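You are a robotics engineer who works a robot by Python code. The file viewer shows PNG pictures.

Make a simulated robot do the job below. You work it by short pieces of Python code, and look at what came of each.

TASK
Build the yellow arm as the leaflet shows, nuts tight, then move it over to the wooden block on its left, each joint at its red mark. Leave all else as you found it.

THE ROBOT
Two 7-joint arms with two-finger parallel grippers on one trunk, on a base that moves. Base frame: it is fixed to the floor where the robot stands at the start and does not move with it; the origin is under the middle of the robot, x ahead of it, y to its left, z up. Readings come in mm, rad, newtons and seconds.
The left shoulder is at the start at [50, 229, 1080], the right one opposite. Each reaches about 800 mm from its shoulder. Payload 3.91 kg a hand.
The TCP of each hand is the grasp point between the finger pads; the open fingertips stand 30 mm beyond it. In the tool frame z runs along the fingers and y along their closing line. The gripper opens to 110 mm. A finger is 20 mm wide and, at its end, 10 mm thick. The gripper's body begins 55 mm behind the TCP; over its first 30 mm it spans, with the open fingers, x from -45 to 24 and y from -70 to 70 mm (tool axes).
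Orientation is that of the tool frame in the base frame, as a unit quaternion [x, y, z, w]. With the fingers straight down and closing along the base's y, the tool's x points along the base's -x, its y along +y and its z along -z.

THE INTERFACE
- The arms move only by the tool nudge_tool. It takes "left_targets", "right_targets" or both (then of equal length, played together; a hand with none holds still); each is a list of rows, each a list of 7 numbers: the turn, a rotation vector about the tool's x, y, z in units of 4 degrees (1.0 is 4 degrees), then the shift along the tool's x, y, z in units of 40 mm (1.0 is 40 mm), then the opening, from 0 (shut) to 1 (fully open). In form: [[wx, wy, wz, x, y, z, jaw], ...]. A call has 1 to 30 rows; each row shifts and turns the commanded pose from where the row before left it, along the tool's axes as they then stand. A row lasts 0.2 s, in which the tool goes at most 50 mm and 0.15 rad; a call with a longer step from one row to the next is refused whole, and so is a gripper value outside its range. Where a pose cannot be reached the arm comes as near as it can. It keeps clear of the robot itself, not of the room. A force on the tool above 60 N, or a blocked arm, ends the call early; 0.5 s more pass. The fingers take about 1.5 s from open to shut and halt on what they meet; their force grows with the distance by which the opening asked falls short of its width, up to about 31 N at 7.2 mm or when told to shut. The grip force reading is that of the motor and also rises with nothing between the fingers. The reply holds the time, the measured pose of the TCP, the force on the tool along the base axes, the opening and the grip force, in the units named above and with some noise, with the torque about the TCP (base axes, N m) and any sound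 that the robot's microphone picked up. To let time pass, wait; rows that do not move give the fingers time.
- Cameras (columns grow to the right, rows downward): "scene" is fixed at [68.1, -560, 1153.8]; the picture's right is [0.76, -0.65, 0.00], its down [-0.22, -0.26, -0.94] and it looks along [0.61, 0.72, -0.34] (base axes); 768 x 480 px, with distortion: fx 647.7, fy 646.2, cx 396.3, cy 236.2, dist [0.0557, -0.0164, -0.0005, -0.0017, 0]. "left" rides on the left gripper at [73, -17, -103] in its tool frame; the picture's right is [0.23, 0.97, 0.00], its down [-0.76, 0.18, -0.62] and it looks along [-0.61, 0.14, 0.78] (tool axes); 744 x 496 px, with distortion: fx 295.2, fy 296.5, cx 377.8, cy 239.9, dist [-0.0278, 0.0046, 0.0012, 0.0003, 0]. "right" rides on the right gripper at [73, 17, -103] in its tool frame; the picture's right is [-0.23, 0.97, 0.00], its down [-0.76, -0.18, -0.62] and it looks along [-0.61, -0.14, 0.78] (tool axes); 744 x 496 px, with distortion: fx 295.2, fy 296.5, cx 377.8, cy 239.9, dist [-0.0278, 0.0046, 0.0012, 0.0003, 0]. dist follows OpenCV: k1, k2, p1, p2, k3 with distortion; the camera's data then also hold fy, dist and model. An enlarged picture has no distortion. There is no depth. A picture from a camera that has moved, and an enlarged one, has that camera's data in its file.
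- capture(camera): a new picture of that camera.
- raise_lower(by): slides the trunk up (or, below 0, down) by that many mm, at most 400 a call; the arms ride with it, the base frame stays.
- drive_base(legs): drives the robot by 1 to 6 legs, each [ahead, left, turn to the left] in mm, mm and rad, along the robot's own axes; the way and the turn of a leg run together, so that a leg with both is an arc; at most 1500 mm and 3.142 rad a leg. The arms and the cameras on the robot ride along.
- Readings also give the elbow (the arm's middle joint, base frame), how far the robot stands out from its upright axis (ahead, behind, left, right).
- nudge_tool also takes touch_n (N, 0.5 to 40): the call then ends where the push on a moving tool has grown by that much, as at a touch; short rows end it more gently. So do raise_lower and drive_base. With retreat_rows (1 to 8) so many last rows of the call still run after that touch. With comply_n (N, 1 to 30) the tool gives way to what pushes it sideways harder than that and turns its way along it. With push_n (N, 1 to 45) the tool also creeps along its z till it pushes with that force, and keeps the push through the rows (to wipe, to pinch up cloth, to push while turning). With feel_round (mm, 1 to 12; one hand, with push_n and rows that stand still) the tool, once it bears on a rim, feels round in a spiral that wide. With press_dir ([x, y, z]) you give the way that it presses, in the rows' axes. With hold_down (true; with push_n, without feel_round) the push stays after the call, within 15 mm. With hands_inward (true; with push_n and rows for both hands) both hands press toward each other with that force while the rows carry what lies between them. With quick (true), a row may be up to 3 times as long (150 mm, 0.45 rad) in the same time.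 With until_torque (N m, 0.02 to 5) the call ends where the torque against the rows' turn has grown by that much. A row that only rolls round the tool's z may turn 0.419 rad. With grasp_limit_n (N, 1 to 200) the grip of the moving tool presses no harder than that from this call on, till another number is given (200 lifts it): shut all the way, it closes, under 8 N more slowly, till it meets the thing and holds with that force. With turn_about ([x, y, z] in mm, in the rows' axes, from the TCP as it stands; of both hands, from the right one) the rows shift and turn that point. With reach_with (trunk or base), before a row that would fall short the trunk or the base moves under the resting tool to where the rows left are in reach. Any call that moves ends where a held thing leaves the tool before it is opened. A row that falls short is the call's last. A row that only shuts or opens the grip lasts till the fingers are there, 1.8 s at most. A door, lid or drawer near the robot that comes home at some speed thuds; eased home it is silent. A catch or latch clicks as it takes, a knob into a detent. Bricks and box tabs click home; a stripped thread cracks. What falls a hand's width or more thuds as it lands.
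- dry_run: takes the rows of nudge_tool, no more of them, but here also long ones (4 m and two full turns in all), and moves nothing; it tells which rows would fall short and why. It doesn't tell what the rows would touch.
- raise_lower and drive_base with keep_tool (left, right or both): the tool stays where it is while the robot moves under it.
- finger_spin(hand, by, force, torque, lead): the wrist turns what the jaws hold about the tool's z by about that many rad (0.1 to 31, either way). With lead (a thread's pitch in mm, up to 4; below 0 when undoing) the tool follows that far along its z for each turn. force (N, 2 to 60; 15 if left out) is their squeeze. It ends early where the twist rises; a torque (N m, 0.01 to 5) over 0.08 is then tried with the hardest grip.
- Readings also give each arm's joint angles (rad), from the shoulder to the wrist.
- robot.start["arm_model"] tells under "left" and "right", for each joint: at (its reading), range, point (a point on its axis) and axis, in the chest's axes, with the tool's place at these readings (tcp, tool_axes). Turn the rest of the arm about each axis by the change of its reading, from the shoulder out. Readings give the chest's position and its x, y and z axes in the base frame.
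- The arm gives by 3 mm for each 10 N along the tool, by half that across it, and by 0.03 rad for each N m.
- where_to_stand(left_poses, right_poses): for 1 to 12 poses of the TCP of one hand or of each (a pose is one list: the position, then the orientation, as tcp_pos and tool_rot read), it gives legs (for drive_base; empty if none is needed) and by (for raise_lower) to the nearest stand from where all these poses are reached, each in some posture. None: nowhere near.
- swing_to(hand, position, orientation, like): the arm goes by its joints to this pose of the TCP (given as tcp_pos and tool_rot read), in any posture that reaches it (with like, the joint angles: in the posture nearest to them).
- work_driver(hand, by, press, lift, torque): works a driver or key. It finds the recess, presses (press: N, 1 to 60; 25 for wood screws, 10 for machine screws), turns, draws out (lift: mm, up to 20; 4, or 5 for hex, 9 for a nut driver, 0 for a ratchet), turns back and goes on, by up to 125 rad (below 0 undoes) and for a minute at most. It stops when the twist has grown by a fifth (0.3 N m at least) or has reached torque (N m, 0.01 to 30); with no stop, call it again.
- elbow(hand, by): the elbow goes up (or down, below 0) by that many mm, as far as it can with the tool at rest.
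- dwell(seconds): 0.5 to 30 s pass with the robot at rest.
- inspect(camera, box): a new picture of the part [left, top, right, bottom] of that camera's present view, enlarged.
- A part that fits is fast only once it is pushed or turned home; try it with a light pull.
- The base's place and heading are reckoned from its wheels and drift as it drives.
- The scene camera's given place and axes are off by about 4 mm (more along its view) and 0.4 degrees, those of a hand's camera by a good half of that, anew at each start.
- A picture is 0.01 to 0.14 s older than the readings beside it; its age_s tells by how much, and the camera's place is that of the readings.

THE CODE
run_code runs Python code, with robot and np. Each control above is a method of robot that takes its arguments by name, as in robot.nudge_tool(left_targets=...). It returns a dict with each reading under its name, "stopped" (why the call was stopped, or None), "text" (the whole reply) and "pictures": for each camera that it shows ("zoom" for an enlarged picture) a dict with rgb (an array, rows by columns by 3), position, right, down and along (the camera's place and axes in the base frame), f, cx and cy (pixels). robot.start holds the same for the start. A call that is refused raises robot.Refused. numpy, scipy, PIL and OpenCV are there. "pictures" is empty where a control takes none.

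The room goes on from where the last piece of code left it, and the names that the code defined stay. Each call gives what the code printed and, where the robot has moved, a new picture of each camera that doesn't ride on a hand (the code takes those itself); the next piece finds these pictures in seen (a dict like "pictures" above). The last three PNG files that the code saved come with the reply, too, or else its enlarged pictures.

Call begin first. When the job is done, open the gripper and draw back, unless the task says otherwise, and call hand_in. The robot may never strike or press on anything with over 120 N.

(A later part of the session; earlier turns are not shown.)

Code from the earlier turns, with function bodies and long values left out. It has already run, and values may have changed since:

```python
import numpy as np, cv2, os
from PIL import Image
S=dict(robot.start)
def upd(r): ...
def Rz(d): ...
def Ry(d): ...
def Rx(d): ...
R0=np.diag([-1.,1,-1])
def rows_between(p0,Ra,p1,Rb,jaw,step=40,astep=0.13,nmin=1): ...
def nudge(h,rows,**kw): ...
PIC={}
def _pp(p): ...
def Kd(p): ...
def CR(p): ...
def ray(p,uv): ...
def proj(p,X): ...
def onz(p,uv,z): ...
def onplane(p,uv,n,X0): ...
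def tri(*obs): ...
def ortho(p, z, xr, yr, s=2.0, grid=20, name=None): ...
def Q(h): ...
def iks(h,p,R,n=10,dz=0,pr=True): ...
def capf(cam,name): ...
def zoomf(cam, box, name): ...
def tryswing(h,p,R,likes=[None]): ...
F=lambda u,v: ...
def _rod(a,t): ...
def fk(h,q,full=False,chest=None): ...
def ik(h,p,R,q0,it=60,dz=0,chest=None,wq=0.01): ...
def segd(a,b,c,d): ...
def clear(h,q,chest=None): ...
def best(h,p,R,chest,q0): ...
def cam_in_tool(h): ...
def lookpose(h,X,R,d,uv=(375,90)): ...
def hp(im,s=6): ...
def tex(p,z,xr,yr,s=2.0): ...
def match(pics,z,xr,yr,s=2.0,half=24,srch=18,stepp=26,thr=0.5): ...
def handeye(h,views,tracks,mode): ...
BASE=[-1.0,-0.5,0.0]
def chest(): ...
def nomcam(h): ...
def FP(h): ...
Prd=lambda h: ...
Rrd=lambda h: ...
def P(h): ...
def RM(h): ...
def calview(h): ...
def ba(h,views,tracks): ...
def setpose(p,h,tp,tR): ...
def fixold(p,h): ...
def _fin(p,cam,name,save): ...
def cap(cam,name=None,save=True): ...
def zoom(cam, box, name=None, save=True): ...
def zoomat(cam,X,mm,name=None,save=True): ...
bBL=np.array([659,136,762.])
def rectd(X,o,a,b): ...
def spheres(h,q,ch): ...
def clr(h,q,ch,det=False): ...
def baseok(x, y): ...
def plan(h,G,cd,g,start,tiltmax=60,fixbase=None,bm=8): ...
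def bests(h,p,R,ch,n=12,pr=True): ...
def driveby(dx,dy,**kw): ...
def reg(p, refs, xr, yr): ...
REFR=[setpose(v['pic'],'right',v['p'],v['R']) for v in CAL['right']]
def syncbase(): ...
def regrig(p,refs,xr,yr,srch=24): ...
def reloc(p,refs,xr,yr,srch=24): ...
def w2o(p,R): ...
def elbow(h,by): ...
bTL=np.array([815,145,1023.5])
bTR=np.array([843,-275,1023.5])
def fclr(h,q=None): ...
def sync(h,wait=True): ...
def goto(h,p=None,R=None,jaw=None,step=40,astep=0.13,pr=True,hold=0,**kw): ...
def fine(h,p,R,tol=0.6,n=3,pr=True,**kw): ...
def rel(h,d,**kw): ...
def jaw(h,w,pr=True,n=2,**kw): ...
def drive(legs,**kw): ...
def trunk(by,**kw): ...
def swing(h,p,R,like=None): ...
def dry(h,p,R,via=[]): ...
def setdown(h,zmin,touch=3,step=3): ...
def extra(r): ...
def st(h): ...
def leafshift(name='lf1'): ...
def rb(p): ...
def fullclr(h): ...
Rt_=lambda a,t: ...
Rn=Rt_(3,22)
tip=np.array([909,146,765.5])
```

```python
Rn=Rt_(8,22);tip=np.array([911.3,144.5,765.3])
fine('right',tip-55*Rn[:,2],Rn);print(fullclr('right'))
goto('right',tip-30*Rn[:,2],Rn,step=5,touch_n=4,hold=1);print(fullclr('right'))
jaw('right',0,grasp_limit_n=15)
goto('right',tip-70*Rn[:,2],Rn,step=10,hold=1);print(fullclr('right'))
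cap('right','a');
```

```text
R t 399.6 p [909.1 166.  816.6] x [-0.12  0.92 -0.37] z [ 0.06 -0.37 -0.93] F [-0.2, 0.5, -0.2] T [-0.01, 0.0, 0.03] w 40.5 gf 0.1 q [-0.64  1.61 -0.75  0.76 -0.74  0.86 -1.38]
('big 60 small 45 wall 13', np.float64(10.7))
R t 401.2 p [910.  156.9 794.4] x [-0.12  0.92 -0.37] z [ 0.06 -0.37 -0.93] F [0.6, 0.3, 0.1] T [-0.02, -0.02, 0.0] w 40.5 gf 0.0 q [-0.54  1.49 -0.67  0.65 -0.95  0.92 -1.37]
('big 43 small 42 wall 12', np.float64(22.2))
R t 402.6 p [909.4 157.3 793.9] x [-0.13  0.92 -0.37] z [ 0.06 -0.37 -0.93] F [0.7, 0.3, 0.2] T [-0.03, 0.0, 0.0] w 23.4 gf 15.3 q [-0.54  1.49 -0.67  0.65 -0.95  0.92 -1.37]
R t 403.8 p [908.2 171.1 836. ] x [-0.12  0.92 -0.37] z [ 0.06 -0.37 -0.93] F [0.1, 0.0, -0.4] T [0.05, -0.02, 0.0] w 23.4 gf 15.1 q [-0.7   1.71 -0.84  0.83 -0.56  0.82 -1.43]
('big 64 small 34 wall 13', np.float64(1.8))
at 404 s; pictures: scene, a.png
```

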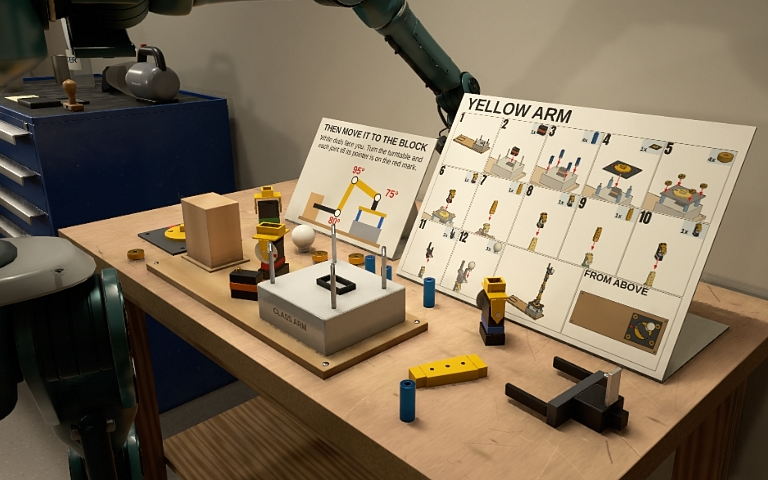

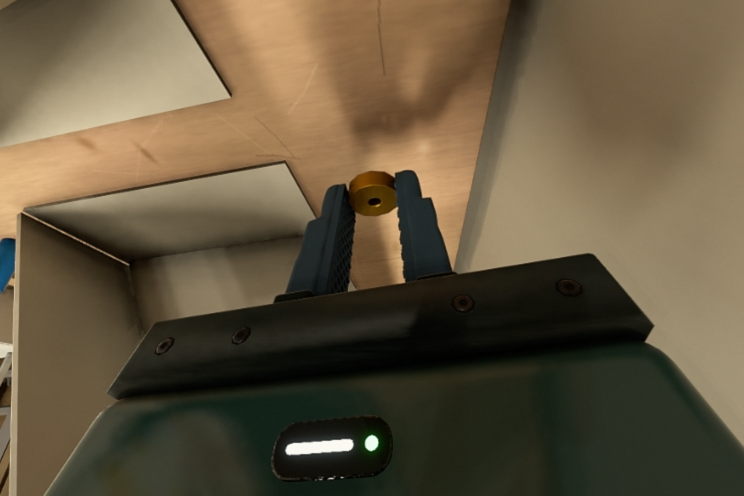

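```python
goto('right',[902,215,940],Rn,step=20);print(fullclr('right'))
goto('right',[898,260,1030],Rn,step=20);print(fullclr('right'))
goto('right',[700,260,1020],Rn,step=25)
t2=np.array([607,190,765.3])
goto('right',t2-150*Rn[:,2],Rn,step=25);print(fullclr('right'),S['right_elbow'])
cap('right','a')
goto('right',t2-30*Rn[:,2]+[0,0,12],Rn,step=20);print(fullclr('right'),S['right_elbow'])
setdown('right',789,touch=2.5,step=2)
jaw('right',34)
rel('right',-110*Rn[:,2],step=20)
cap('right','b');
```

```text
R t 405.5 p [900.3 215.9 941. ] x [-0.12  0.92 -0.37] z [ 0.05 -0.37 -0.93] F [-0.3, -0.5, -1.0] T [0.02, -0.03, -0.01] w 23.4 gf 15.0 q [-0.55  2.05 -1.13  1.09 -0.3   0.86 -1.5 ]
('big 51 small 49 wall 18', np.float64(-8.8))
R t 407.1 p [ 897.4  260.5 1033. ] x [-0.12  0.92 -0.37] z [ 0.06 -0.37 -0.93] F [0.7, 0.9, 0.0] T [-0.01, 0.02, -0.01] w 23.4 gf 15.0 q [-0.49  2.26 -1.16  1.13 -0.26  1.02 -1.51]
('big 109 small 94 wall 18', np.float64(-9.2))
R t 409.1 p [ 699.7  261.8 1020. ] x [-0.12  0.92 -0.37] z [ 0.06 -0.37 -0.93] F [0.0, 0.3, -0.4] T [-0.01, 0.01, 0.03] w 23.4 gf 14.8 q [ 0.13  2.56 -1.2   2.1  -1.04  0.85 -0.74]
R t 410.8 p [599.  250.  903.1] x [-0.12  0.92 -0.37] z [ 0.06 -0.37 -0.93] F [0.2, 0.2, 0.4] T [0.0, 0.02, 0.02] w 23.4 gf 14.7 q [-0.01  2.28 -1.26  2.4  -1.79  0.62  0.11]
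('big 138 small 110 wall 317', np.float64(14.3)) [599.5, 242.7, 1370.8]
R t 412.6 p [606.1 203.5 803.4] x [-0.12  0.92 -0.37] z [ 0.06 -0.37 -0.93] F [0.7, 0.7, -0.1] T [0.05, -0.01, -0.01] w 23.4 gf 15.1 q [ 0.    1.93 -1.47  2.18 -2.21  0.58  0.39]
('big 70 small 56 wall 274', np.float64(7.2)) [646.7, 228.3, 1275.1]
R t 414.9 p [605.9 204.  795. ] x [-0.12  0.92 -0.37] z [ 0.06 -0.37 -0.93] F [-0.9, -0.1, 0.3] T [-0.04, 0.03, 0.01] w 23.4 gf 14.8 q [ 0.    1.9  -1.47  2.16 -2.22  0.59  0.4 ] STOP: touch
   mean F [0.11, -0.28, 0.44] z 795.0
R t 416.2 p [605.9 204.  795. ] x [-0.12  0.92 -0.37] z [ 0.06 -0.37 -0.93] F [0.2, 0.2, 0.6] T [0.02, 0.01, -0.01] w 33.3 gf 0.0 q [ 0.    1.9  -1.47  2.16 -2.22  0.59  0.4 ]
R t 417.9 p [599.1 244.3 897.4] x [-0.12  0.92 -0.37] z [ 0.06 -0.37 -0.93] F [0.2, -0.1, -0.4] T [0.0, 0.02, 0.01] w 33.3 gf 0.0 q [ 0.01  2.26 -1.29  2.39 -1.83  0.62  0.13]
at 418 s; pictures: scene, a.png, b.png
```

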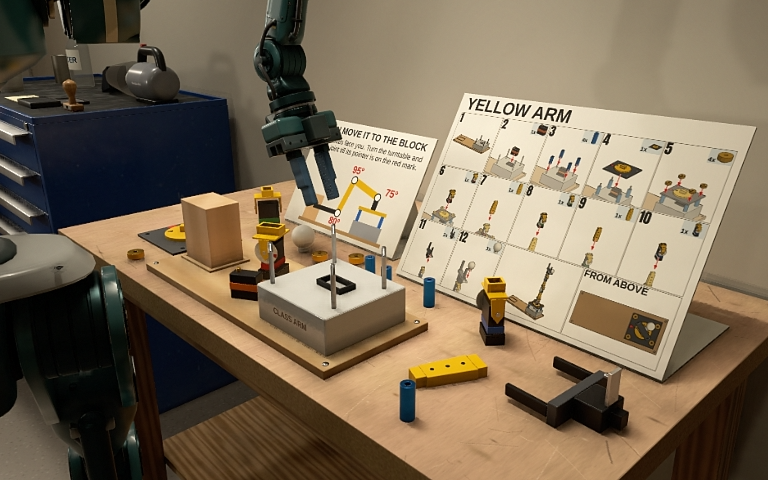

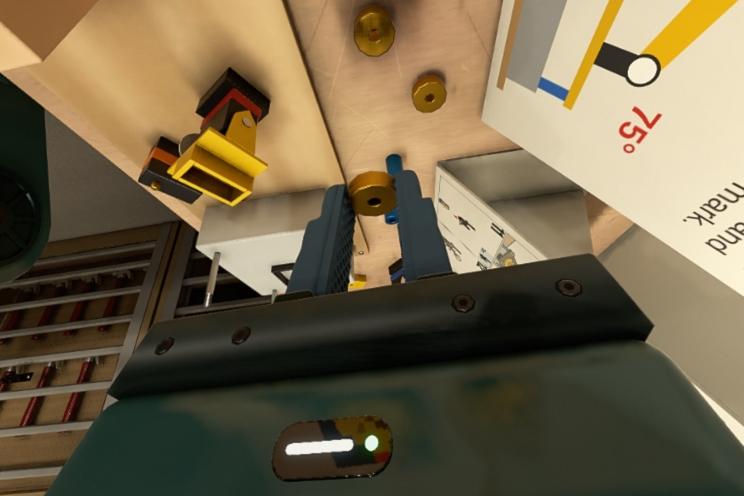

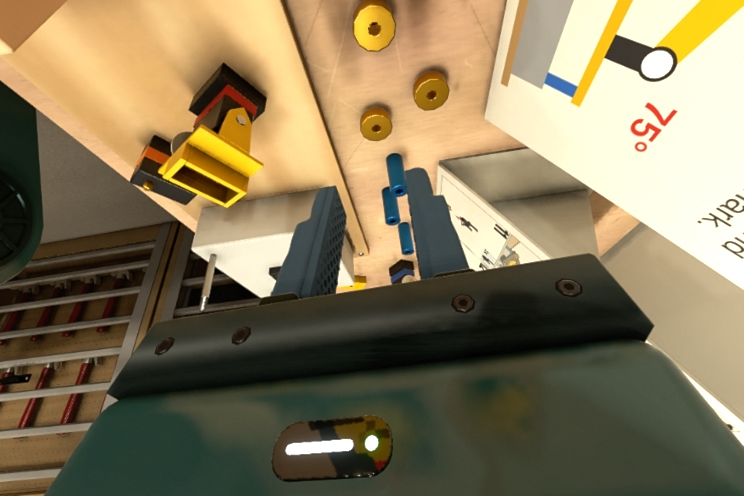

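```python
for by in [-330,-400,-460]:
  for cz in [1100,1180,1260]:
    s=''
    for tilt in [35,45]:
      for yw in [-90,90]:
        ch=[135,by,cz,78.5];R=Rz(6)@Rx(tilt)@Rz(yw)@R0;p=np.array([920.5,-155,767])-30*R[:,2]
        q,e=best('right',p,R,ch,np.array([0.6,1.6,-1.6,1.0,-0.6,0.8,-1.6 if yw<0 else 1.5]))
        X,r,pos,Rt,pts=spheres('right',q,ch)
        s+=' | t%d y%d e%.0f q4 %.1f q7 %.1f clr %.0f'%(tilt,yw,e,q[3],q[6],(rectd(X,bTL,bTR,bBL)-r).min())
    print(by,cz,s)
print(R,q,pts[3],pts[5])
```

```text
-330 1100  | t35 y-90 e0 q4 0.7 q7 -1.7 clr 5 | t35 y90 e0 q4 0.7 q7 1.5 clr 5 | t45 y-90 e0 q4 0.6 q7 -1.9 clr 20 | t45 y90 e0 q4 0.6 q7 1.2 clr 20
-330 1180  | t35 y-90 e1 q4 0.2 q7 -1.8 clr -17 | t35 y90 e1 q4 0.2 q7 1.3 clr -17 | t45 y-90 e10 q4 0.1 q7 -1.9 clr 4 | t45 y90 e10 q4 0.1 q7 1.2 clr 4
-330 1260  | t35 y-90 e31 q4 0.1 q7 -1.9 clr -22 | t35 y90 e31 q4 0.1 q7 1.2 clr -22 | t45 y-90 e42 q4 0.1 q7 -2.0 clr 1 | t45 y90 e42 q4 0.1 q7 1.1 clr 1
-400 1100  | t35 y-90 e0 q4 0.6 q7 -1.7 clr 5 | t35 y90 e0 q4 0.6 q7 1.5 clr 5 | t45 y-90 e0 q4 0.5 q7 -1.9 clr 27 | t45 y90 e0 q4 0.5 q7 1.3 clr 27
-400 1180  | t35 y-90 e9 q4 0.1 q7 -1.7 clr -5 | t35 y90 e9 q4 0.1 q7 1.4 clr -5 | t45 y-90 e15 q4 0.1 q7 -1.8 clr 19 | t45 y90 e15 q4 0.1 q7 1.3 clr 19
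-400 1260  | t35 y-90 e39 q4 0.1 q7 -1.8 clr -11 | t35 y90 e39 q4 0.1 q7 1.4 clr -11 | t45 y-90 e47 q4 0.1 q7 -1.9 clr 14 | t45 y90 e47 q4 0.1 q7 1.2 clr 13
-460 1100  | t35 y-90 e0 q4 0.3 q7 -1.6 clr 9 | t35 y90 e0 q4 0.3 q7 1.6 clr 9 | t45 y-90 e1 q4 0.2 q7 -1.7 clr 35 | t45 y90 e1 q4 0.2 q7 1.5 clr 35
-460 1180  | t35 y-90 e21 q4 0.1 q7 -1.6 clr 4 | t35 y90 e21 q4 0.1 q7 1.5 clr 4 | t45 y-90 e25 q4 0.1 q7 -1.8 clr 29 | t45 y90 e25 q4 0.1 q7 1.4 clr 29
-460 1260  | t35 y-90 e51 q4 0.1 q7 -1.7 clr -2 | t35 y90 e51 q4 0.1 q7 1.5 clr -2 | t45 y-90 e57 q4 0.1 q7 -1.9 clr 22 | t45 y90 e57 q4 0.1 q7 1.3 clr 22
[[ 0.07 -0.99 -0.07]
 [-0.7  -0.1   0.7 ]
 [-0.71  0.   -0.71]] [ 0.65  0.94 -1.5   0.13  0.06  0.94  1.27] [ 628.12 -386.55 1103.01] [ 878.44 -318.72  950.88]
at 418 s; pictures: none, as the robot has not moved
```

```python
for by,cz in [(-380,1050),(-380,1100),(-420,1050)]:
    for tilt in [35,42]:
        ch=[135,by,cz,78.5];R=Rz(6)@Rx(tilt)@Rz(-90)@R0;p=np.array([920.5,-155,767])-30*R[:,2]
        q,e,m=ik('right',p,R,[1.4,1.9,-1.4,0.8,-1.0,1.0,-1.6],chest=ch)
        X,r,pos,Rt,pts=spheres('right',q,ch);print(by,cz,tilt,q,round(e,1),'clr %.0f'%(rectd(X,bTL,bTR,bBL)-r).min(),pts[3].round())
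goto('right',[640,260,1030],Rz(-86)@R0,step=30)
goto('right',[690,240,1120],Rz(-86)@R0,step=30)
trunk(50)
driveby(-20,0);driveby(128-BASE[0],-385-BASE[1])
st('right');st('left')
```

```text
-380 1050 35 [ 1.14  1.54 -1.6   0.76 -0.59  1.06 -1.41] 0.0 clr 24 [ 678. -411. 1036.]
-380 1050 42 [ 1.07  1.54 -1.65  0.73 -0.33  1.04 -1.57] 0.1 clr 40 [ 677. -414. 1035.]
-380 1100 35 [ 0.91  1.43 -1.54  0.63 -0.41  1.02 -1.54] 0.1 clr 15 [ 677. -388. 1062.]
-380 1100 42 [ 0.77  1.42 -1.48  0.58 -0.18  1.05 -1.69] 0.1 clr 30 [ 676. -390. 1054.]
-420 1050 35 [ 1.13  1.43 -1.51  0.67 -0.69  1.08 -1.35] 0.0 clr 28 [ 679. -420. 1024.]
-420 1050 42 [ 1.04  1.45 -1.51  0.66 -0.45  1.05 -1.49] 0.1 clr 46 [ 679. -428. 1021.]
R t 419.9 p [626.2 254.6 981.2] x [-0.09  0.99 -0.14] z [ 0.02 -0.14 -0.99] F [0.7, -0.7, -0.8] T [0.01, 0.0, 0.01] w 33.3 gf 0.1 q [ 0.88  2.56 -1.51  2.35 -1.45  1.06 -0.5 ] right hand out of reach, approached as far as the arm can: row 4 (row 4: joint 2 at its end (1 is at the shoulder); short by 23.0 mm and 0.07 rad)
R t 422.2 p [ 689.1  240.6 1120.8] x [-0.07  1.   -0.  ] z [-0. -0. -1.] F [0.0, 0.0, -0.2] T [0.02, 0.0, -0.01] w 33.3 gf 0.2 q [ 1.5   2.48 -1.13  2.   -1.35  1.9  -0.71]
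trunk 1234.0 None []
drive [[-3.91, 19.61, 0.0]] dt 1.2 [101.8, 284.9, 1.358] chest [  98.6  289.2 1233.    78.7] stop None []
drive [[-655.48, -160.52, 0.0]] dt 4.0 [110.3, -396.1, 1.346] chest [ 117.8 -394.1 1233.    77.7] stop None []
R t 428.6 p [ 688.3 -453.2 1170. ] x [-0.06  1.    0.  ] z [ 0.  0. -1.] F [-0.2, 1.1, 0.2] T [0.06, -0.03, -0.01] w 33.3 gf 0.0 q [ 1.5   2.49 -1.13  2.   -1.35  1.9  -0.71]
L t 428.6 p [-384.8 -170.5 1178. ] x [0.95 0.31 0.  ] z [ 0. -0. -1.] F [0.5, -0.7, -0.7] T [0.04, 0.05, 0.03] w 109.7 gf 0.1 q [ 1.41  2.4  -1.06  2.08 -1.26  1.86 -1.29]
at 429 s; pictures: scene
```

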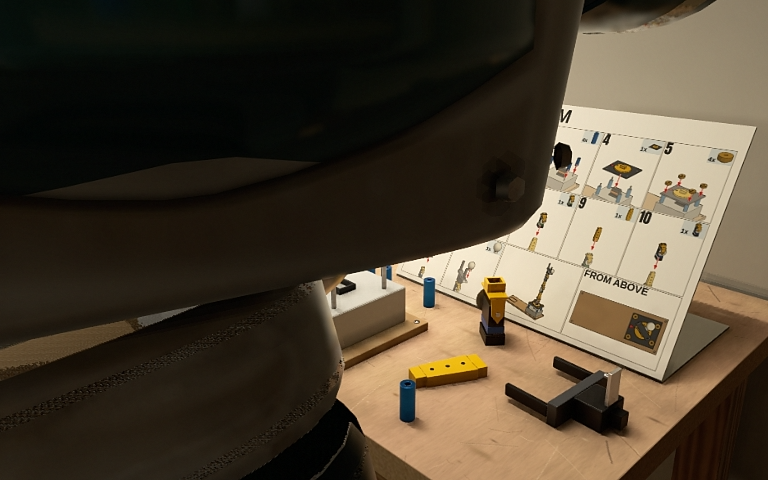

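```python
print(S['right_elbow'],S['stands out'])
goto('right',[660,-300,1110],Rz(-170)@R0,step=30)
z=zoom('right',[190,0,560,246],'a')
reloc(z,[REFR[6],REFR[13],REFR[7]],(390,680),(-340,-30),srch=40)
print(S['right_elbow'],S['stands out'],baseok(*BASE[:2]))
cap('right','b');
```

```text
[493.6, -675.6, 1257.0] [295.0, 295.0, 587.0, 630.0]
R t 432.1 p [ 660.9 -298.9 1112.3] x [ 0.98  0.17 -0.  ] z [-0. -0. -1.] F [-0.2, 0.1, -0.7] T [0.01, 0.03, 0.01] w 33.3 gf 0.0 q [ 1.25  2.14 -1.15  2.13 -1.35  1.61  1.21]
reg n 219 142 cam shift [5.98 7.77] rot 0.36 dz -1.9
BASE [ 124.33 -390.21   78.08] WC [1.11 4.64 4.42]
[577.4, -600.0, 1285.0] [295.0, 295.0, 588.0, 609.0] [ 92.9   39.88  27.68 744.39 136.08]
at 432 s; pictures: scene, a.png, b.png
```

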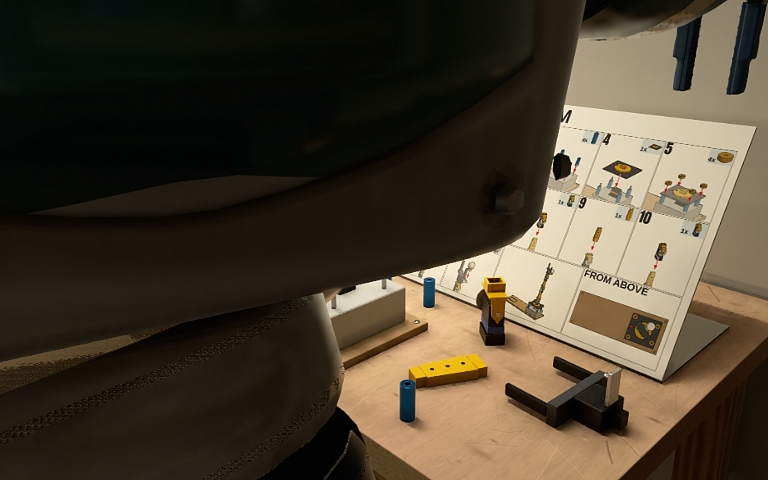

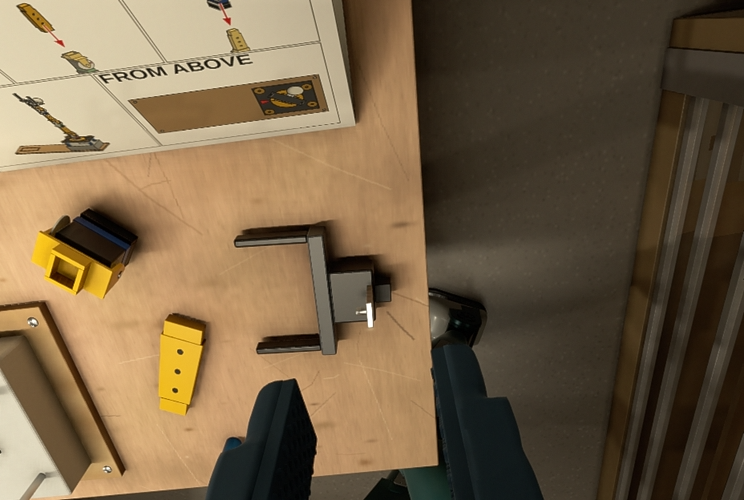

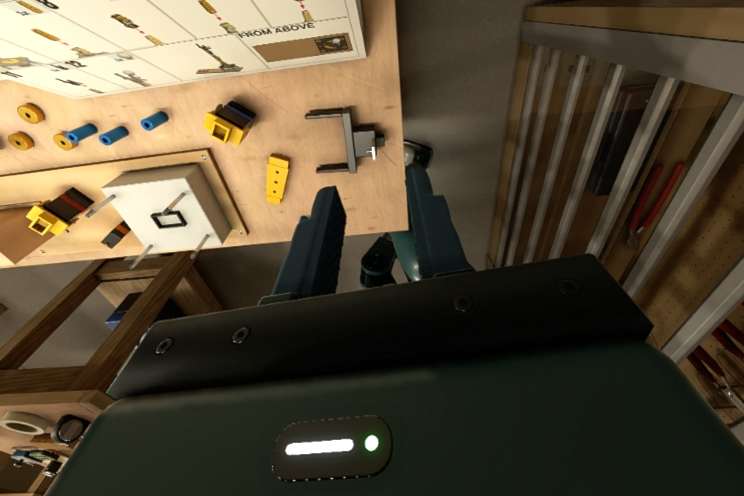

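```python
driveby(8,0)
goto('right',[800,-400,1100],Rz(-84)@R0,step=30)
goto('right',[890,-400,1100],Rz(-84)@R0,step=30);print(fullclr('right'),S['right_elbow'])
trunk(-175);print(fullclr('right'),S['right_elbow'])
Rl=Rz(6)@Rx(42)@Rz(-90)@R0
tip=np.array([920.5,-155,767.5])
dry('right',tip-30*Rl[:,2],Rl,via=[([905,-330,920],Rl),(tip-120*Rl[:,2],Rl)])
goto('right',[905,-330,920],Rl,step=25);print(fullclr('right'),S['right_elbow'])
goto('right',tip-130*Rl[:,2],Rl,step=25);print(fullclr('right'),S['right_elbow'])
sync('right');cap('right','b')
zoomat('right',[919,-147,773],130,'a')
ortho('a',773,(880,960),(-205,-95),7,10,'c');
```

```text
drive [[1.65, -7.83, 0.0]] dt 1.1 [121.3, -396.3, 1.344] chest [ 133.9 -390.5 1231.    78.1] stop None []
R t 436.0 p [ 800.2 -399.5 1104.2] x [-0.1   0.99  0.  ] z [-0.  0. -1.] F [-0.6, 0.0, -0.2] T [-0.01, 0.01, 0.0] w 33.3 gf 0.0 q [ 1.34  2.23 -1.32  1.68 -1.42  1.62 -0.84]
R t 437.2 p [ 889.2 -399.7 1099.4] x [-0.1   0.99 -0.  ] z [-0. -0. -1.] F [-0.4, 0.0, 0.1] T [0.0, -0.02, 0.03] w 33.3 gf 0.1 q [ 1.28  2.   -1.29  1.21 -1.46  1.63 -1.08]
('big 138 small 554 wall 66', np.float64(86.8)) [613.4, -568.2, 1273.9]
trunk 1059.0 None []
('big 42 small 501 wall 66', np.float64(87.7)) [613.9, -566.8, 1097.0]
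6 every row is in reach
R t 442.6 p [ 905.1 -331.   919.1] x [-0.08  0.74  0.67] z [-0.07  0.67 -0.74] F [1.1, 0.2, -0.2] T [0.0, 0.05, 0.01] w 33.3 gf 0.0 q [ 1.67  1.98 -1.58  1.   -0.93  1.41 -1.33]
('big 79 small 522 wall 44', np.float64(94.7)) [618.8, -566.9, 1052.2]
R t 444.1 p [ 929.4 -241.7  864.3] x [-0.08  0.74  0.67] z [-0.07  0.67 -0.74] F [-0.4, 0.7, 0.2] T [0.0, 0.01, -0.01] w 33.3 gf 0.0 q [ 1.73  1.72 -1.92  0.8  -0.72  1.23 -1.43]
('big 63 small 444 wall 14', np.float64(80.5)) [650.7, -493.0, 1048.0]
at 445 s; pictures: scene, b.png, a.png, c.png
```

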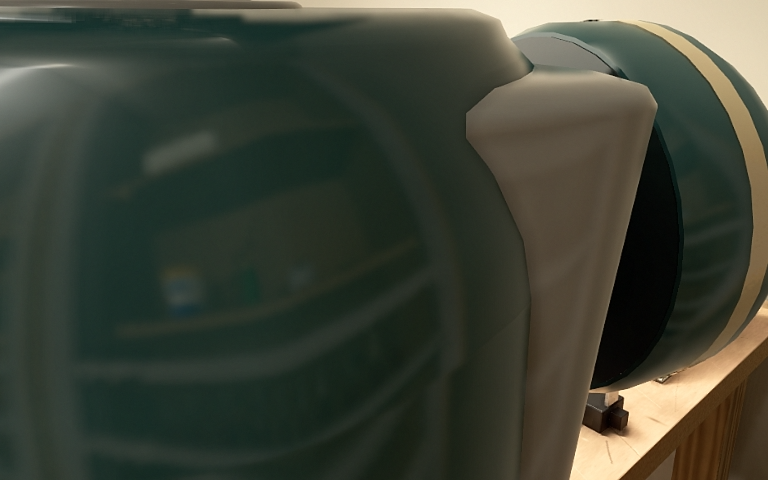

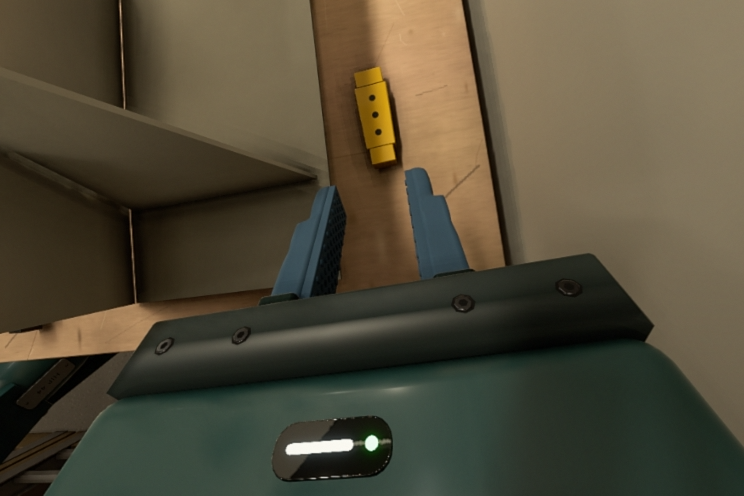

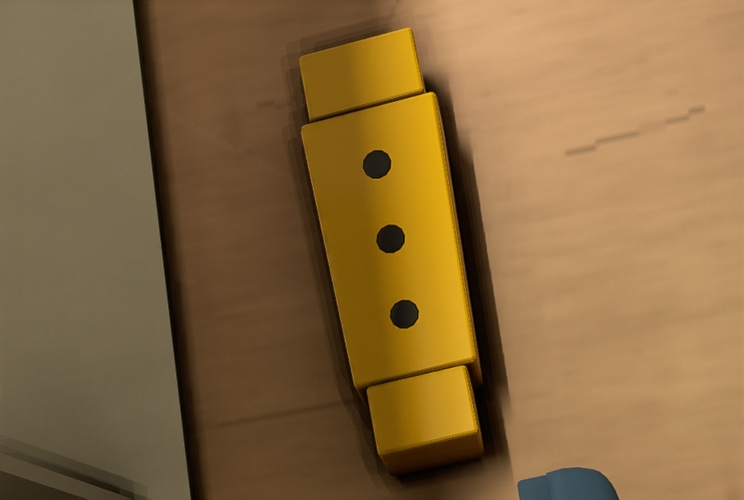

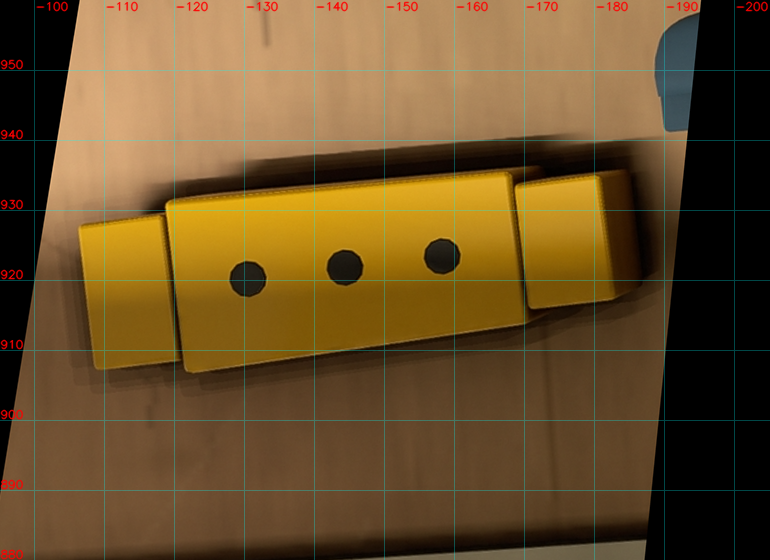

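```python
Rl=Rz(6.8)@Rx(42)@Rz(-90)@R0
tip=np.array([921.8,-144,768])
jaw('right',40,pr=False)
fine('right',tip-70*Rl[:,2],Rl);print(fullclr('right'))
goto('right',tip-30*Rl[:,2],Rl,step=5,touch_n=4,hold=1);print(fullclr('right'))
jaw('right',0,grasp_limit_n=18)
goto('right',tip-30*Rl[:,2]+[0,-25,30],Rl,step=10,hold=2);print(fullclr('right'))
cap('right','a');
```

```text
R t 448.5 p [ 926.5 -191.5  819.9] x [-0.09  0.73  0.67] z [-0.08  0.67 -0.74] F [-1.0, 0.0, 0.7] T [-0.04, 0.01, 0.0] w 40.4 gf 0.0 q [ 1.61  1.55 -2.13  0.71 -0.38  1.1  -1.56]
('big 51 small 393 wall 12', np.float64(61.8))
R t 450.6 p [ 923.5 -164.9  789.6] x [-0.09  0.74  0.67] z [-0.08  0.67 -0.74] F [-0.6, 0.0, 0.0] T [0.0, 0.0, -0.01] w 40.4 gf 0.0 q [ 1.45  1.43 -2.17  0.63 -0.14  1.06 -1.64]
('big 28 small 368 wall 14', np.float64(50.3))
R t 452.0 p [ 923.5 -164.4  790.2] x [-0.09  0.73  0.67] z [-0.08  0.67 -0.74] F [-0.4, 0.0, -0.6] T [0.02, -0.03, 0.02] w 22.9 gf 15.9 q [ 1.45  1.43 -2.17  0.63 -0.14  1.06 -1.64]
R t 453.5 p [ 923.3 -189.5  820.4] x [-0.09  0.73  0.67] z [-0.08  0.67 -0.74] F [-0.4, -0.4, 0.1] T [0.01, -0.03, 0.02] w 21.6 gf 17.2 q [ 1.61  1.56 -2.1   0.74 -0.41  1.09 -1.53]
('big 50 small 390 wall 15', np.float64(63.5))
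at 454 s; pictures: scene, a.png
```

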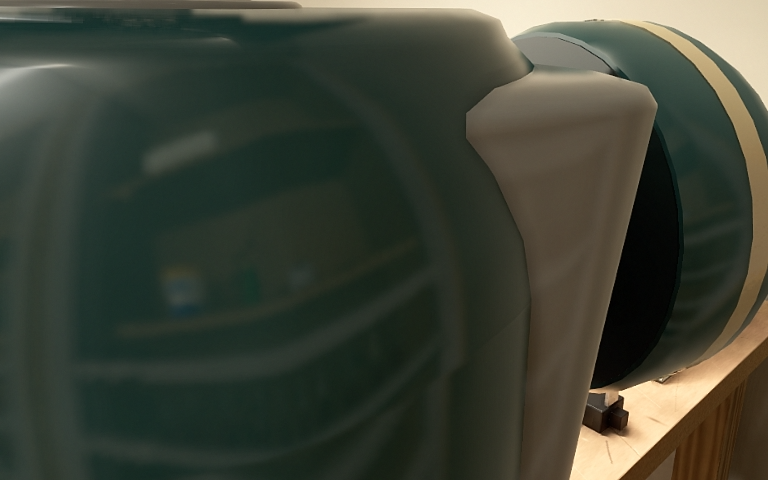

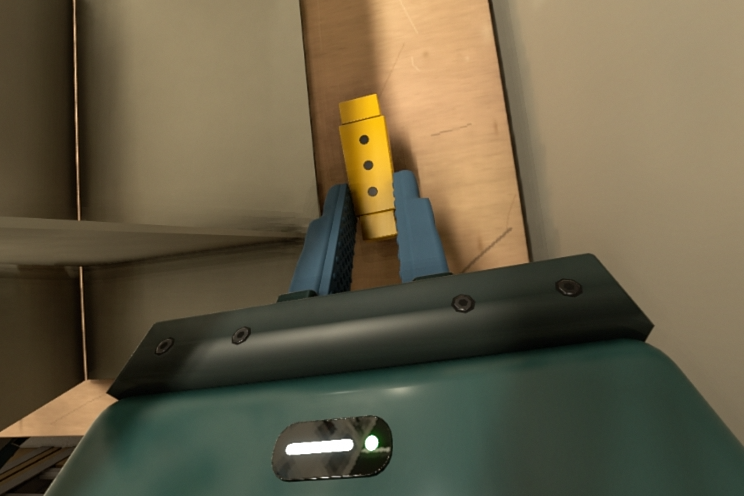

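```python
p=zoom('right',[270,80,480,250],'a',save=False);im=p['rgb'].copy()
off=P('right')-np.array([923.5,-164.4,790.2])
for X in [(920.1,-130.5,773),(921.8,-144.4,773),(923.4,-158.2,773)]:
    u=proj(p,np.array(X)+off);cv2.circle(im,(int(u[0]),int(u[1])),3,(255,0,0),-1)
Image.fromarray(im).save('a.png')
upd(robot.dwell(seconds=1.0));st('right')
zoom('right',[270,80,480,250],'b');
```

```text
R t 454.5 p [ 923.3 -189.5  820.4] x [-0.09  0.73  0.67] z [-0.08  0.67 -0.74] F [0.9, 0.2, -0.2] T [-0.01, 0.03, -0.01] w 21.6 gf 17.2 q [ 1.61  1.56 -2.1   0.74 -0.41  1.09 -1.54]
at 455 s; pictures: scene, a.png, b.png
```

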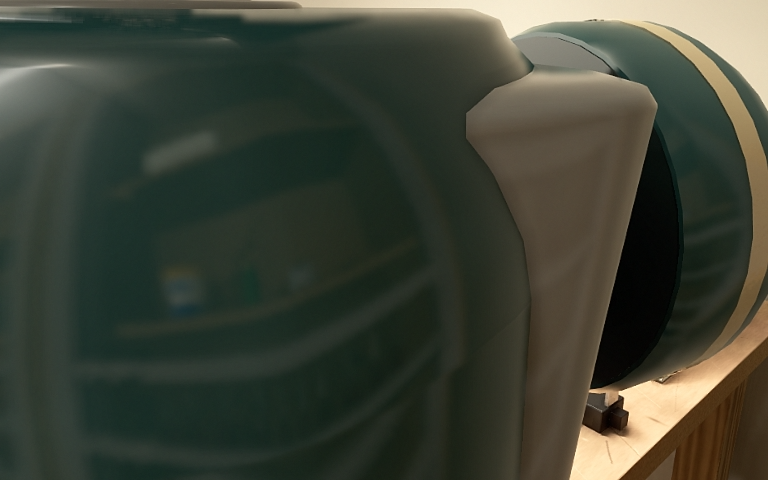

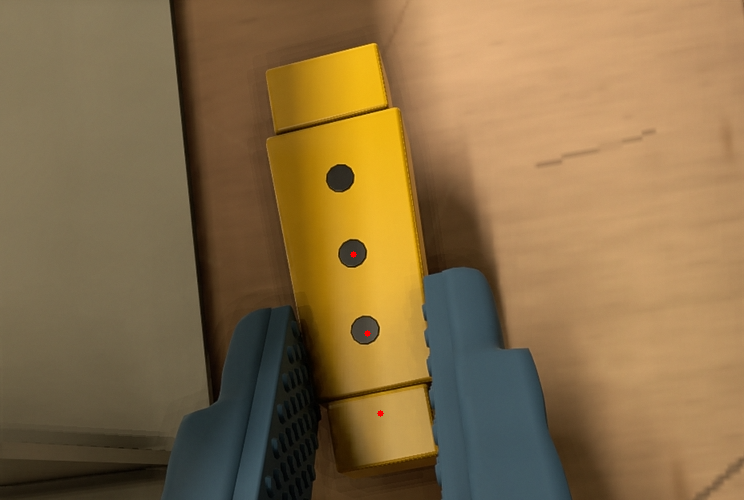

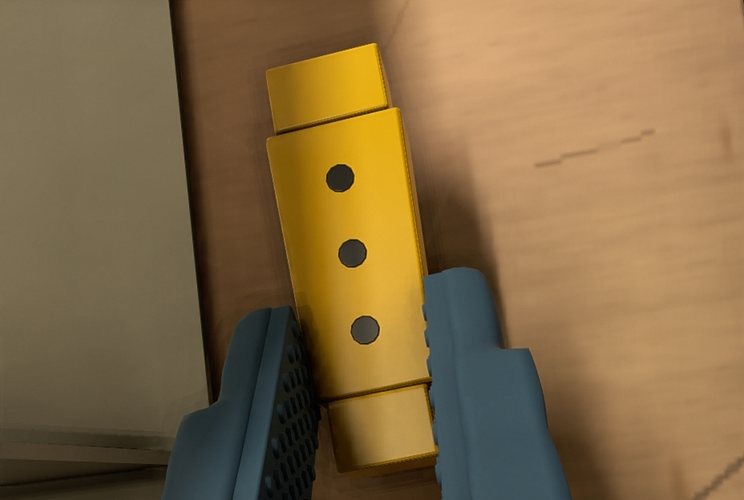

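```python
p=PIC['b']
for z in [773,790,800,803,806]:
    X=[onz(p,uv,z) for uv in [(340,178),(352.5,253.5),(365,330)]];print(z,X[1].round(1),np.linalg.norm(X[0]-X[1]).round(1),np.linalg.norm(X[2]-X[1]).round(1))
print('tip',P('right')+30*RM('right')[:,2])
print(proj(p,[(920.1,-130.5,773),(921.8,-144.4,773),(923.4,-158.2,773)]))
```

```text
773 [ 914.7 -145.8  773. ] 16.4 16.4
790 [ 917.5 -151.2  790. ] 14.8 14.8
800 [ 919.1 -154.5  800. ] 13.8 13.8
803 [ 919.6 -155.4  803. ] 13.5 13.5
806 [ 920.1 -156.4  806. ] 13.3 13.2
tip [ 920.92 -169.52  798.13]
[[374.91 179.11]
 [386.12 243.96]
 [396.97 309.15]]
at 455 s; pictures: none, as the robot has not moved
```

```python
goto('right',[921,-260,825],Rl,step=15,hold=3);print(fullclr('right'))
zoom('right',[270,80,480,250],'a');
```

```text
R t 456.2 p [ 921.9 -260.9  825.5] x [-0.09  0.74  0.67] z [-0.08  0.67 -0.74] F [-0.6, -0.5, -0.1] T [0.01, 0.01, -0.02] w 21.6 gf 17.3 q [ 1.6   1.73 -2.01  0.82 -0.51  1.16 -1.57]
('big 83 small 458 wall 22', np.float64(68.2))
at 456 s; pictures: scene, a.png
```

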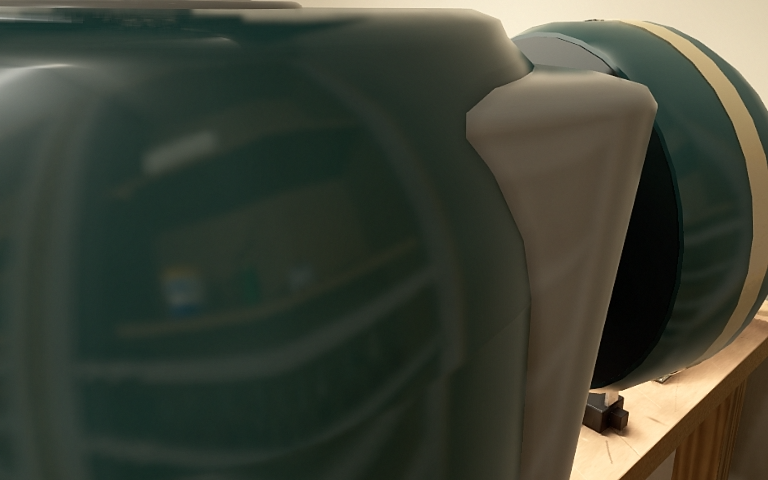

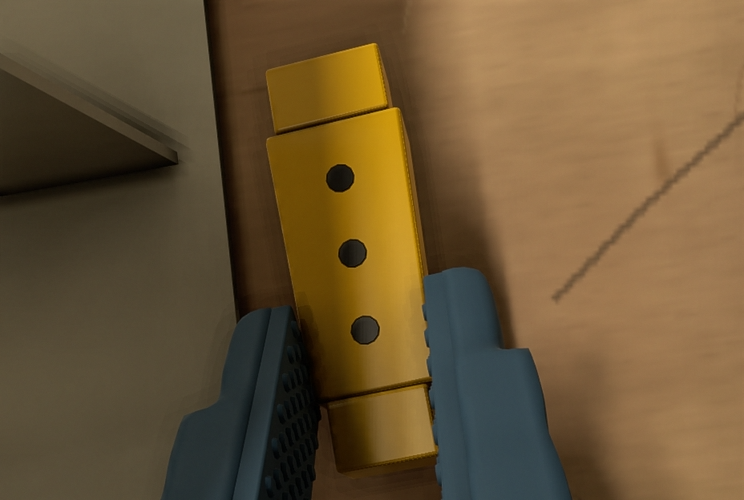

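```python
goto('right',[905,-380,860],Rl,step=20);print(fullclr('right'),S['right_elbow'])
trunk(215)
goto('right',[760,-400,960],Rl,step=25);print(fullclr('right'),S['right_elbow'])
dry('right',[475,-285,795],Rl,via=[([560,-330,900],Rl)])
goto('right',[560,-330,900],Rl,step=25);print(fullclr('right'),S['right_elbow'])
cap('right','a');
```

```text
R t 458.2 p [ 905.8 -381.1  860.7] x [-0.09  0.73  0.67] z [-0.08  0.67 -0.74] F [0.3, -1.0, -0.3] T [0.0, 0.05, 0.01] w 21.6 gf 17.3 q [ 1.51  2.   -1.81  0.89 -0.6   1.33 -1.64]
('big 116 small 573 wall 45', np.float64(73.7)) [611.2, -572.8, 1060.6]
trunk 1274.0 None []
R t 463.4 p [ 760.8 -402.4  960.4] x [-0.09  0.74  0.66] z [-0.08  0.66 -0.75] F [0.2, -0.5, -0.7] T [-0.01, 0.03, 0.01] w 21.6 gf 16.8 q [ 1.58  2.37 -2.13  1.55 -0.68  0.89 -1.68]
('big 109 small 581 wall 191', np.float64(66.1)) [526.5, -657.6, 1261.3]
5 right hand would fall short: row 4, 5 (row 4: joint 2, 3 at its end (1 is at the shoulder); short by 67.0 mm and 0.0 rad; another posture of the arm reaches the last pose; with reach_with the robot looks for a place from which the rows are in reach)
R t 465.6 p [ 561.6 -331.9  898.1] x [-0.09  0.74  0.66] z [-0.08  0.66 -0.75] F [-0.5, 0.9, 0.2] T [0.01, -0.02, 0.0] w 21.6 gf 16.8 q [ 1.53  2.4  -2.57  2.17 -1.02  0.18 -1.46]
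('big 142 small 529 wall 386', np.float64(49.3)) [515.2, -663.0, 1269.3]
at 466 s; pictures: scene, a.png
```

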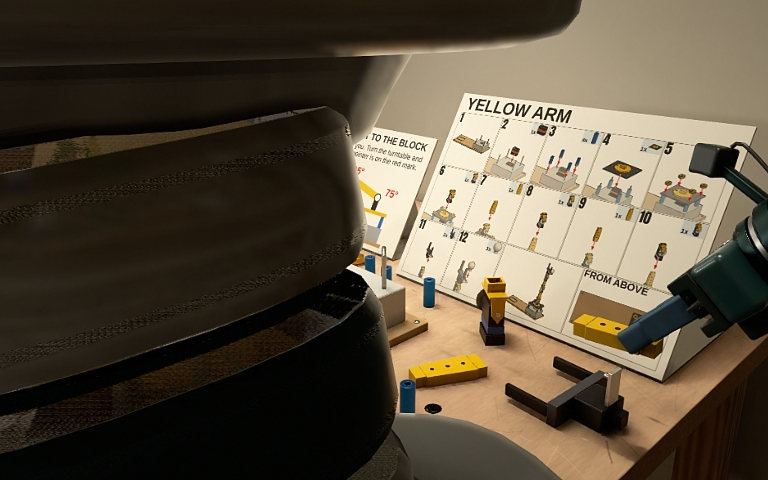

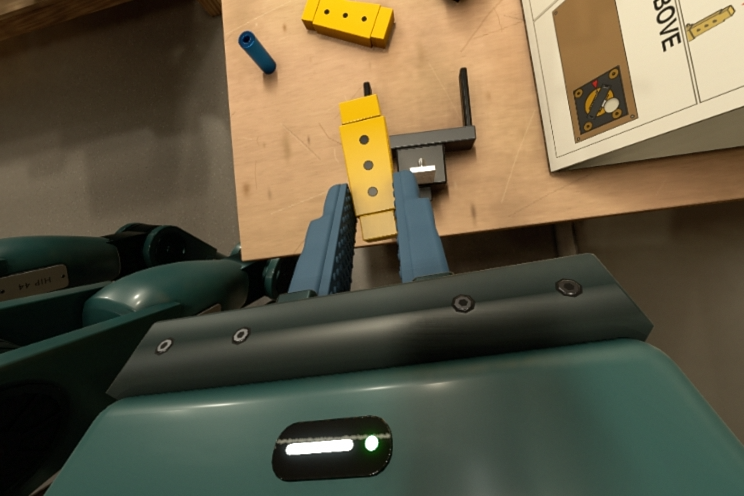

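```python
goto('right',[620,-335,900],Rl,step=25)
driveby(-150,45)
print(S['right_elbow'])
dry('right',[470,-290,793],Rl)
cap('right','a');
```

```text
R t 466.6 p [ 621.3 -337.   899.7] x [-0.09  0.74  0.67] z [-0.08  0.66 -0.75] F [0.4, -0.5, 0.2] T [0.0, -0.01, 0.03] w 21.6 gf 17.3 q [ 1.61  2.42 -2.45  2.   -0.94  0.39 -1.5 ]
drive [[13.06, 156.06, 0.0]] dt 2.1 [-27.8, -349.0, 1.341] chest [ -16.5 -346.  1276.    78.1] stop None []
[363.9, -620.4, 1251.1]
2 right hand would fall short: row 1, 2 (row 1: joint 2, 3 at its end (1 is at the shoulder); short by 4.0 mm and 0.0 rad; another posture of the arm reaches the last pose; with reach_with the robot looks for a place from which the rows are in reach)
at 469 s; pictures: scene, a.png
```

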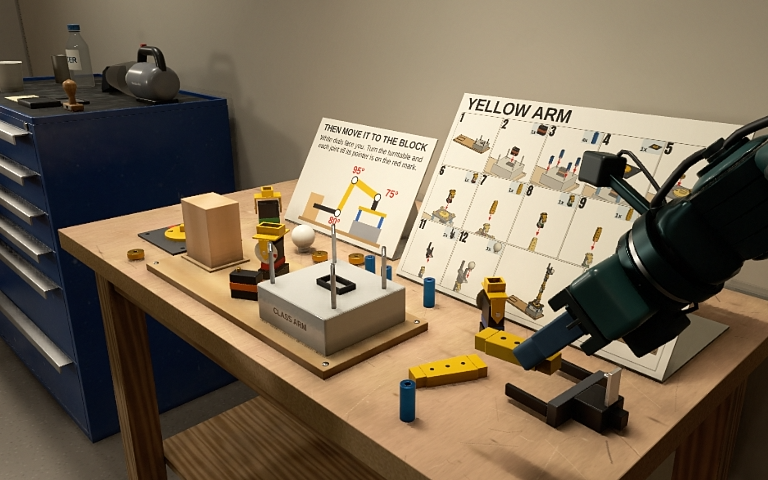

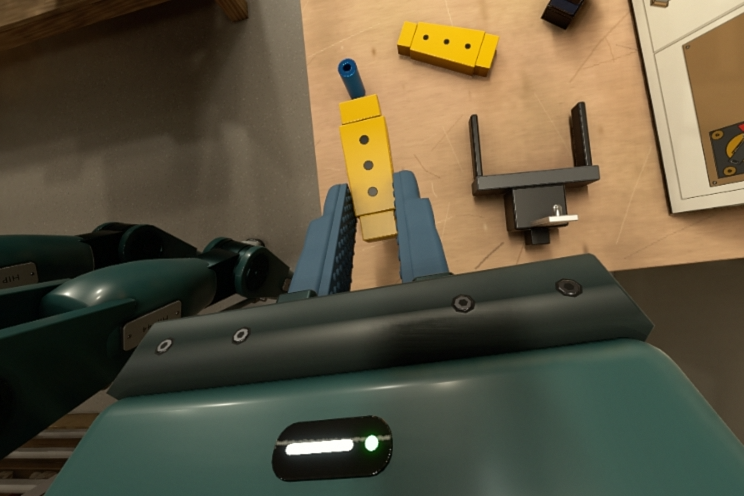

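```python
trunk(-92);st('right')
trunk(-22,touch_n=3);upd(robot.dwell(seconds=0.5));st('right');print(S['right_mean force'])
cap('right','a');
```

```text
trunk 1184.0 None []
R t 470.4 p [ 471.2 -292.   807.9] x [-0.09  0.74  0.67] z [-0.08  0.66 -0.75] F [0.1, 0.0, -0.9] T [0.0, 0.02, -0.03] w 21.6 gf 17.0 q [ 1.61  2.42 -2.46  2.   -0.94  0.39 -1.5 ]
trunk 1170.0 the force on the tool changed by as much as was asked; the commanded pose is now the measured one []
R t 472.7 p [ 470.9 -291.5  796.2] x [-0.09  0.74  0.67] z [-0.08  0.66 -0.75] F [-0.3, -0.5, -0.1] T [0.02, -0.01, 0.0] w 21.6 gf 17.2 q [ 1.61  2.42 -2.45  2.01 -0.94  0.39 -1.5 ]
[-0.17, -0.47, -0.66]
at 473 s; pictures: scene, a.png
```

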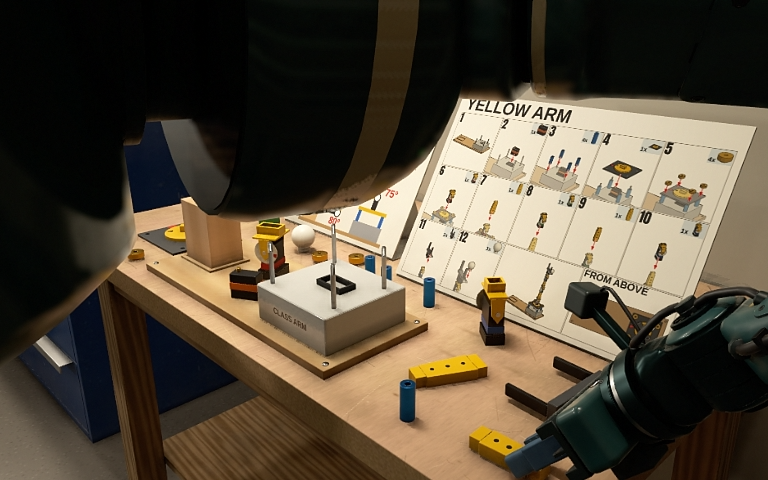

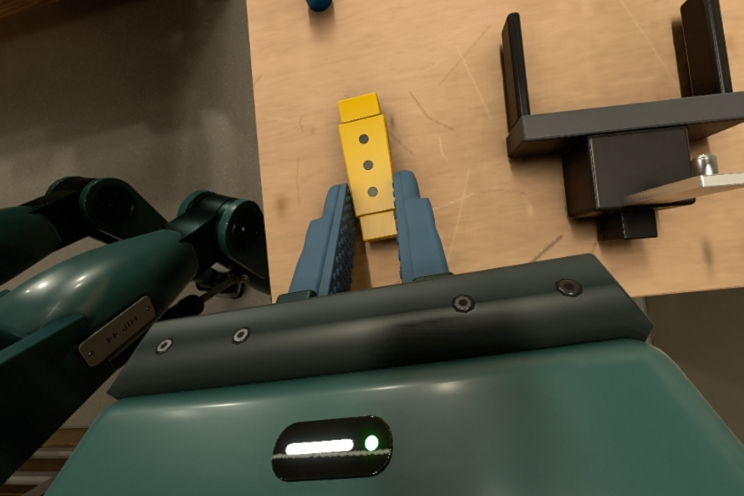

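```python
jaw('right',40)
trunk(105)
goto('right',[500,-300,1050],Rz(-84)@R0,step=30);print(S['right_elbow'])
driveby(0,380)
st('right');st('left');print(S['stands out'],S['right_elbow'],S['left_elbow'])
```

```text
R t 473.4 p [ 470.9 -291.5  796.2] x [-0.09  0.74  0.67] z [-0.08  0.66 -0.75] F [-1.0, 0.5, 0.0] T [0.03, 0.01, 0.0] w 39.8 gf 0.2 q [ 1.61  2.42 -2.45  2.01 -0.94  0.39 -1.5 ]
trunk 1275.0 None []
R t 477.1 p [ 499.1 -298.6 1052.8] x [-0.1   0.99 -0.  ] z [ 0. -0. -1.] F [-0.6, -0.4, 0.1] T [0.02, -0.02, 0.01] w 39.8 gf 0.0 q [ 0.53  2.38 -1.29  2.3  -1.3   0.75 -0.4 ]
[406.4, -504.2, 1457.7]
drive [[371.86, 78.22, 0.0]] dt 2.8 [-21.6, 34.3, 1.345] chest [ -16.4   37.  1274.    78.1] stop None []
R t 479.9 p [ 499.2   84.  1051.6] x [-0.1   0.99 -0.  ] z [ 0. -0. -1.] F [0.1, 0.6, -1.1] T [0.01, -0.02, -0.02] w 39.8 gf 0.1 q [ 0.53  2.38 -1.29  2.3  -1.3   0.74 -0.4 ]
L t 479.9 p [-520.4  256.9 1216.1] x [ 0.95  0.31 -0.  ] z [ 0. -0. -1.] F [0.0, -0.3, 0.8] T [-0.02, 0.01, -0.03] w 109.7 gf 0.1 q [ 1.42  2.4  -1.07  2.08 -1.27  1.86 -1.28]
[295.0, 295.0, 588.0, 555.0] [412.5, -119.6, 1458.2] [-496.0, -22.7, 1314.0]
at 480 s; pictures: scene
```

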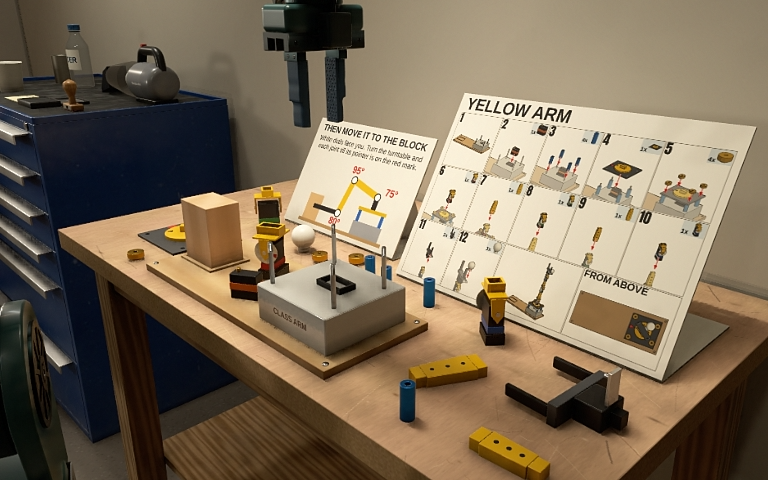

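```python
drive([[0,0,np.radians(3.6-BASE[2])]])
driveby(85-BASE[0],90-BASE[1])
st('right');st('left')
goto('left',[330,620,1150],Rz(100)@R0)
goto('left',[480,420,1100],Rz(90)@R0)
goto('right',[430,-330,1060],Rz(-120)@R0)
trunk(-120)
```

```text
drive [[0.0, 0.0, -1.3]] dt 3.5 [-20.3, 33.4, 0.045] chest [ -16.    36.6 1274.     3.9] stop None []
drive [[104.37, 46.51, 0.0]] dt 1.6 [79.2, 86.7, 0.05] chest [  84.1   91.1 1274.     3.9] stop None []
R t 485.0 p [ 269.8 -392.2 1051.6] x [ 0.93  0.37 -0.  ] z [-0. -0. -1.] F [-0.4, 0.8, -0.2] T [-0.03, 0.0, 0.0] w 39.8 gf 0.0 q [ 0.53  2.38 -1.29  2.3  -1.3   0.74 -0.4 ]
L t 485.0 p [ 158.4  635.9 1216.1] x [ 0.56 -0.83 -0.  ] z [-0. -0. -1.] F [-0.3, 0.6, -0.8] T [0.02, 0.02, 0.01] w 109.7 gf 0.1 q [ 1.42  2.4  -1.07  2.08 -1.27  1.86 -1.28]
L t 486.5 p [ 331.4  620.  1147.7] x [ 0.18 -0.98  0.  ] z [ 0.  0. -1.] F [0.0, 0.0, -0.2] T [-0.01, -0.02, -0.02] w 109.7 gf 0.0 q [ 1.21  1.87 -1.09  1.97 -1.42  1.65 -1.33]
L t 488.5 p [ 478.1  419.6 1100.5] x [ 0. -1. -0.] z [-0.  0. -1.] F [0.2, -1.1, 1.1] T [0.0, -0.04, 0.02] w 109.7 gf 0.0 q [ 1.23  1.11 -1.1   1.96 -1.65  1.78 -0.83]
R t 490.2 p [ 430.7 -331.8 1059.4] x [ 0.5   0.87 -0.  ] z [-0.01  0.   -1.  ] F [-0.1, -0.2, -0.5] T [0.01, -0.01, 0.01] w 39.8 gf 0.1 q [ 0.3   1.82 -0.56  2.07 -1.46  1.25 -0.61]
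trunk 1154.0 None []
at 492 s; pictures: scene
```

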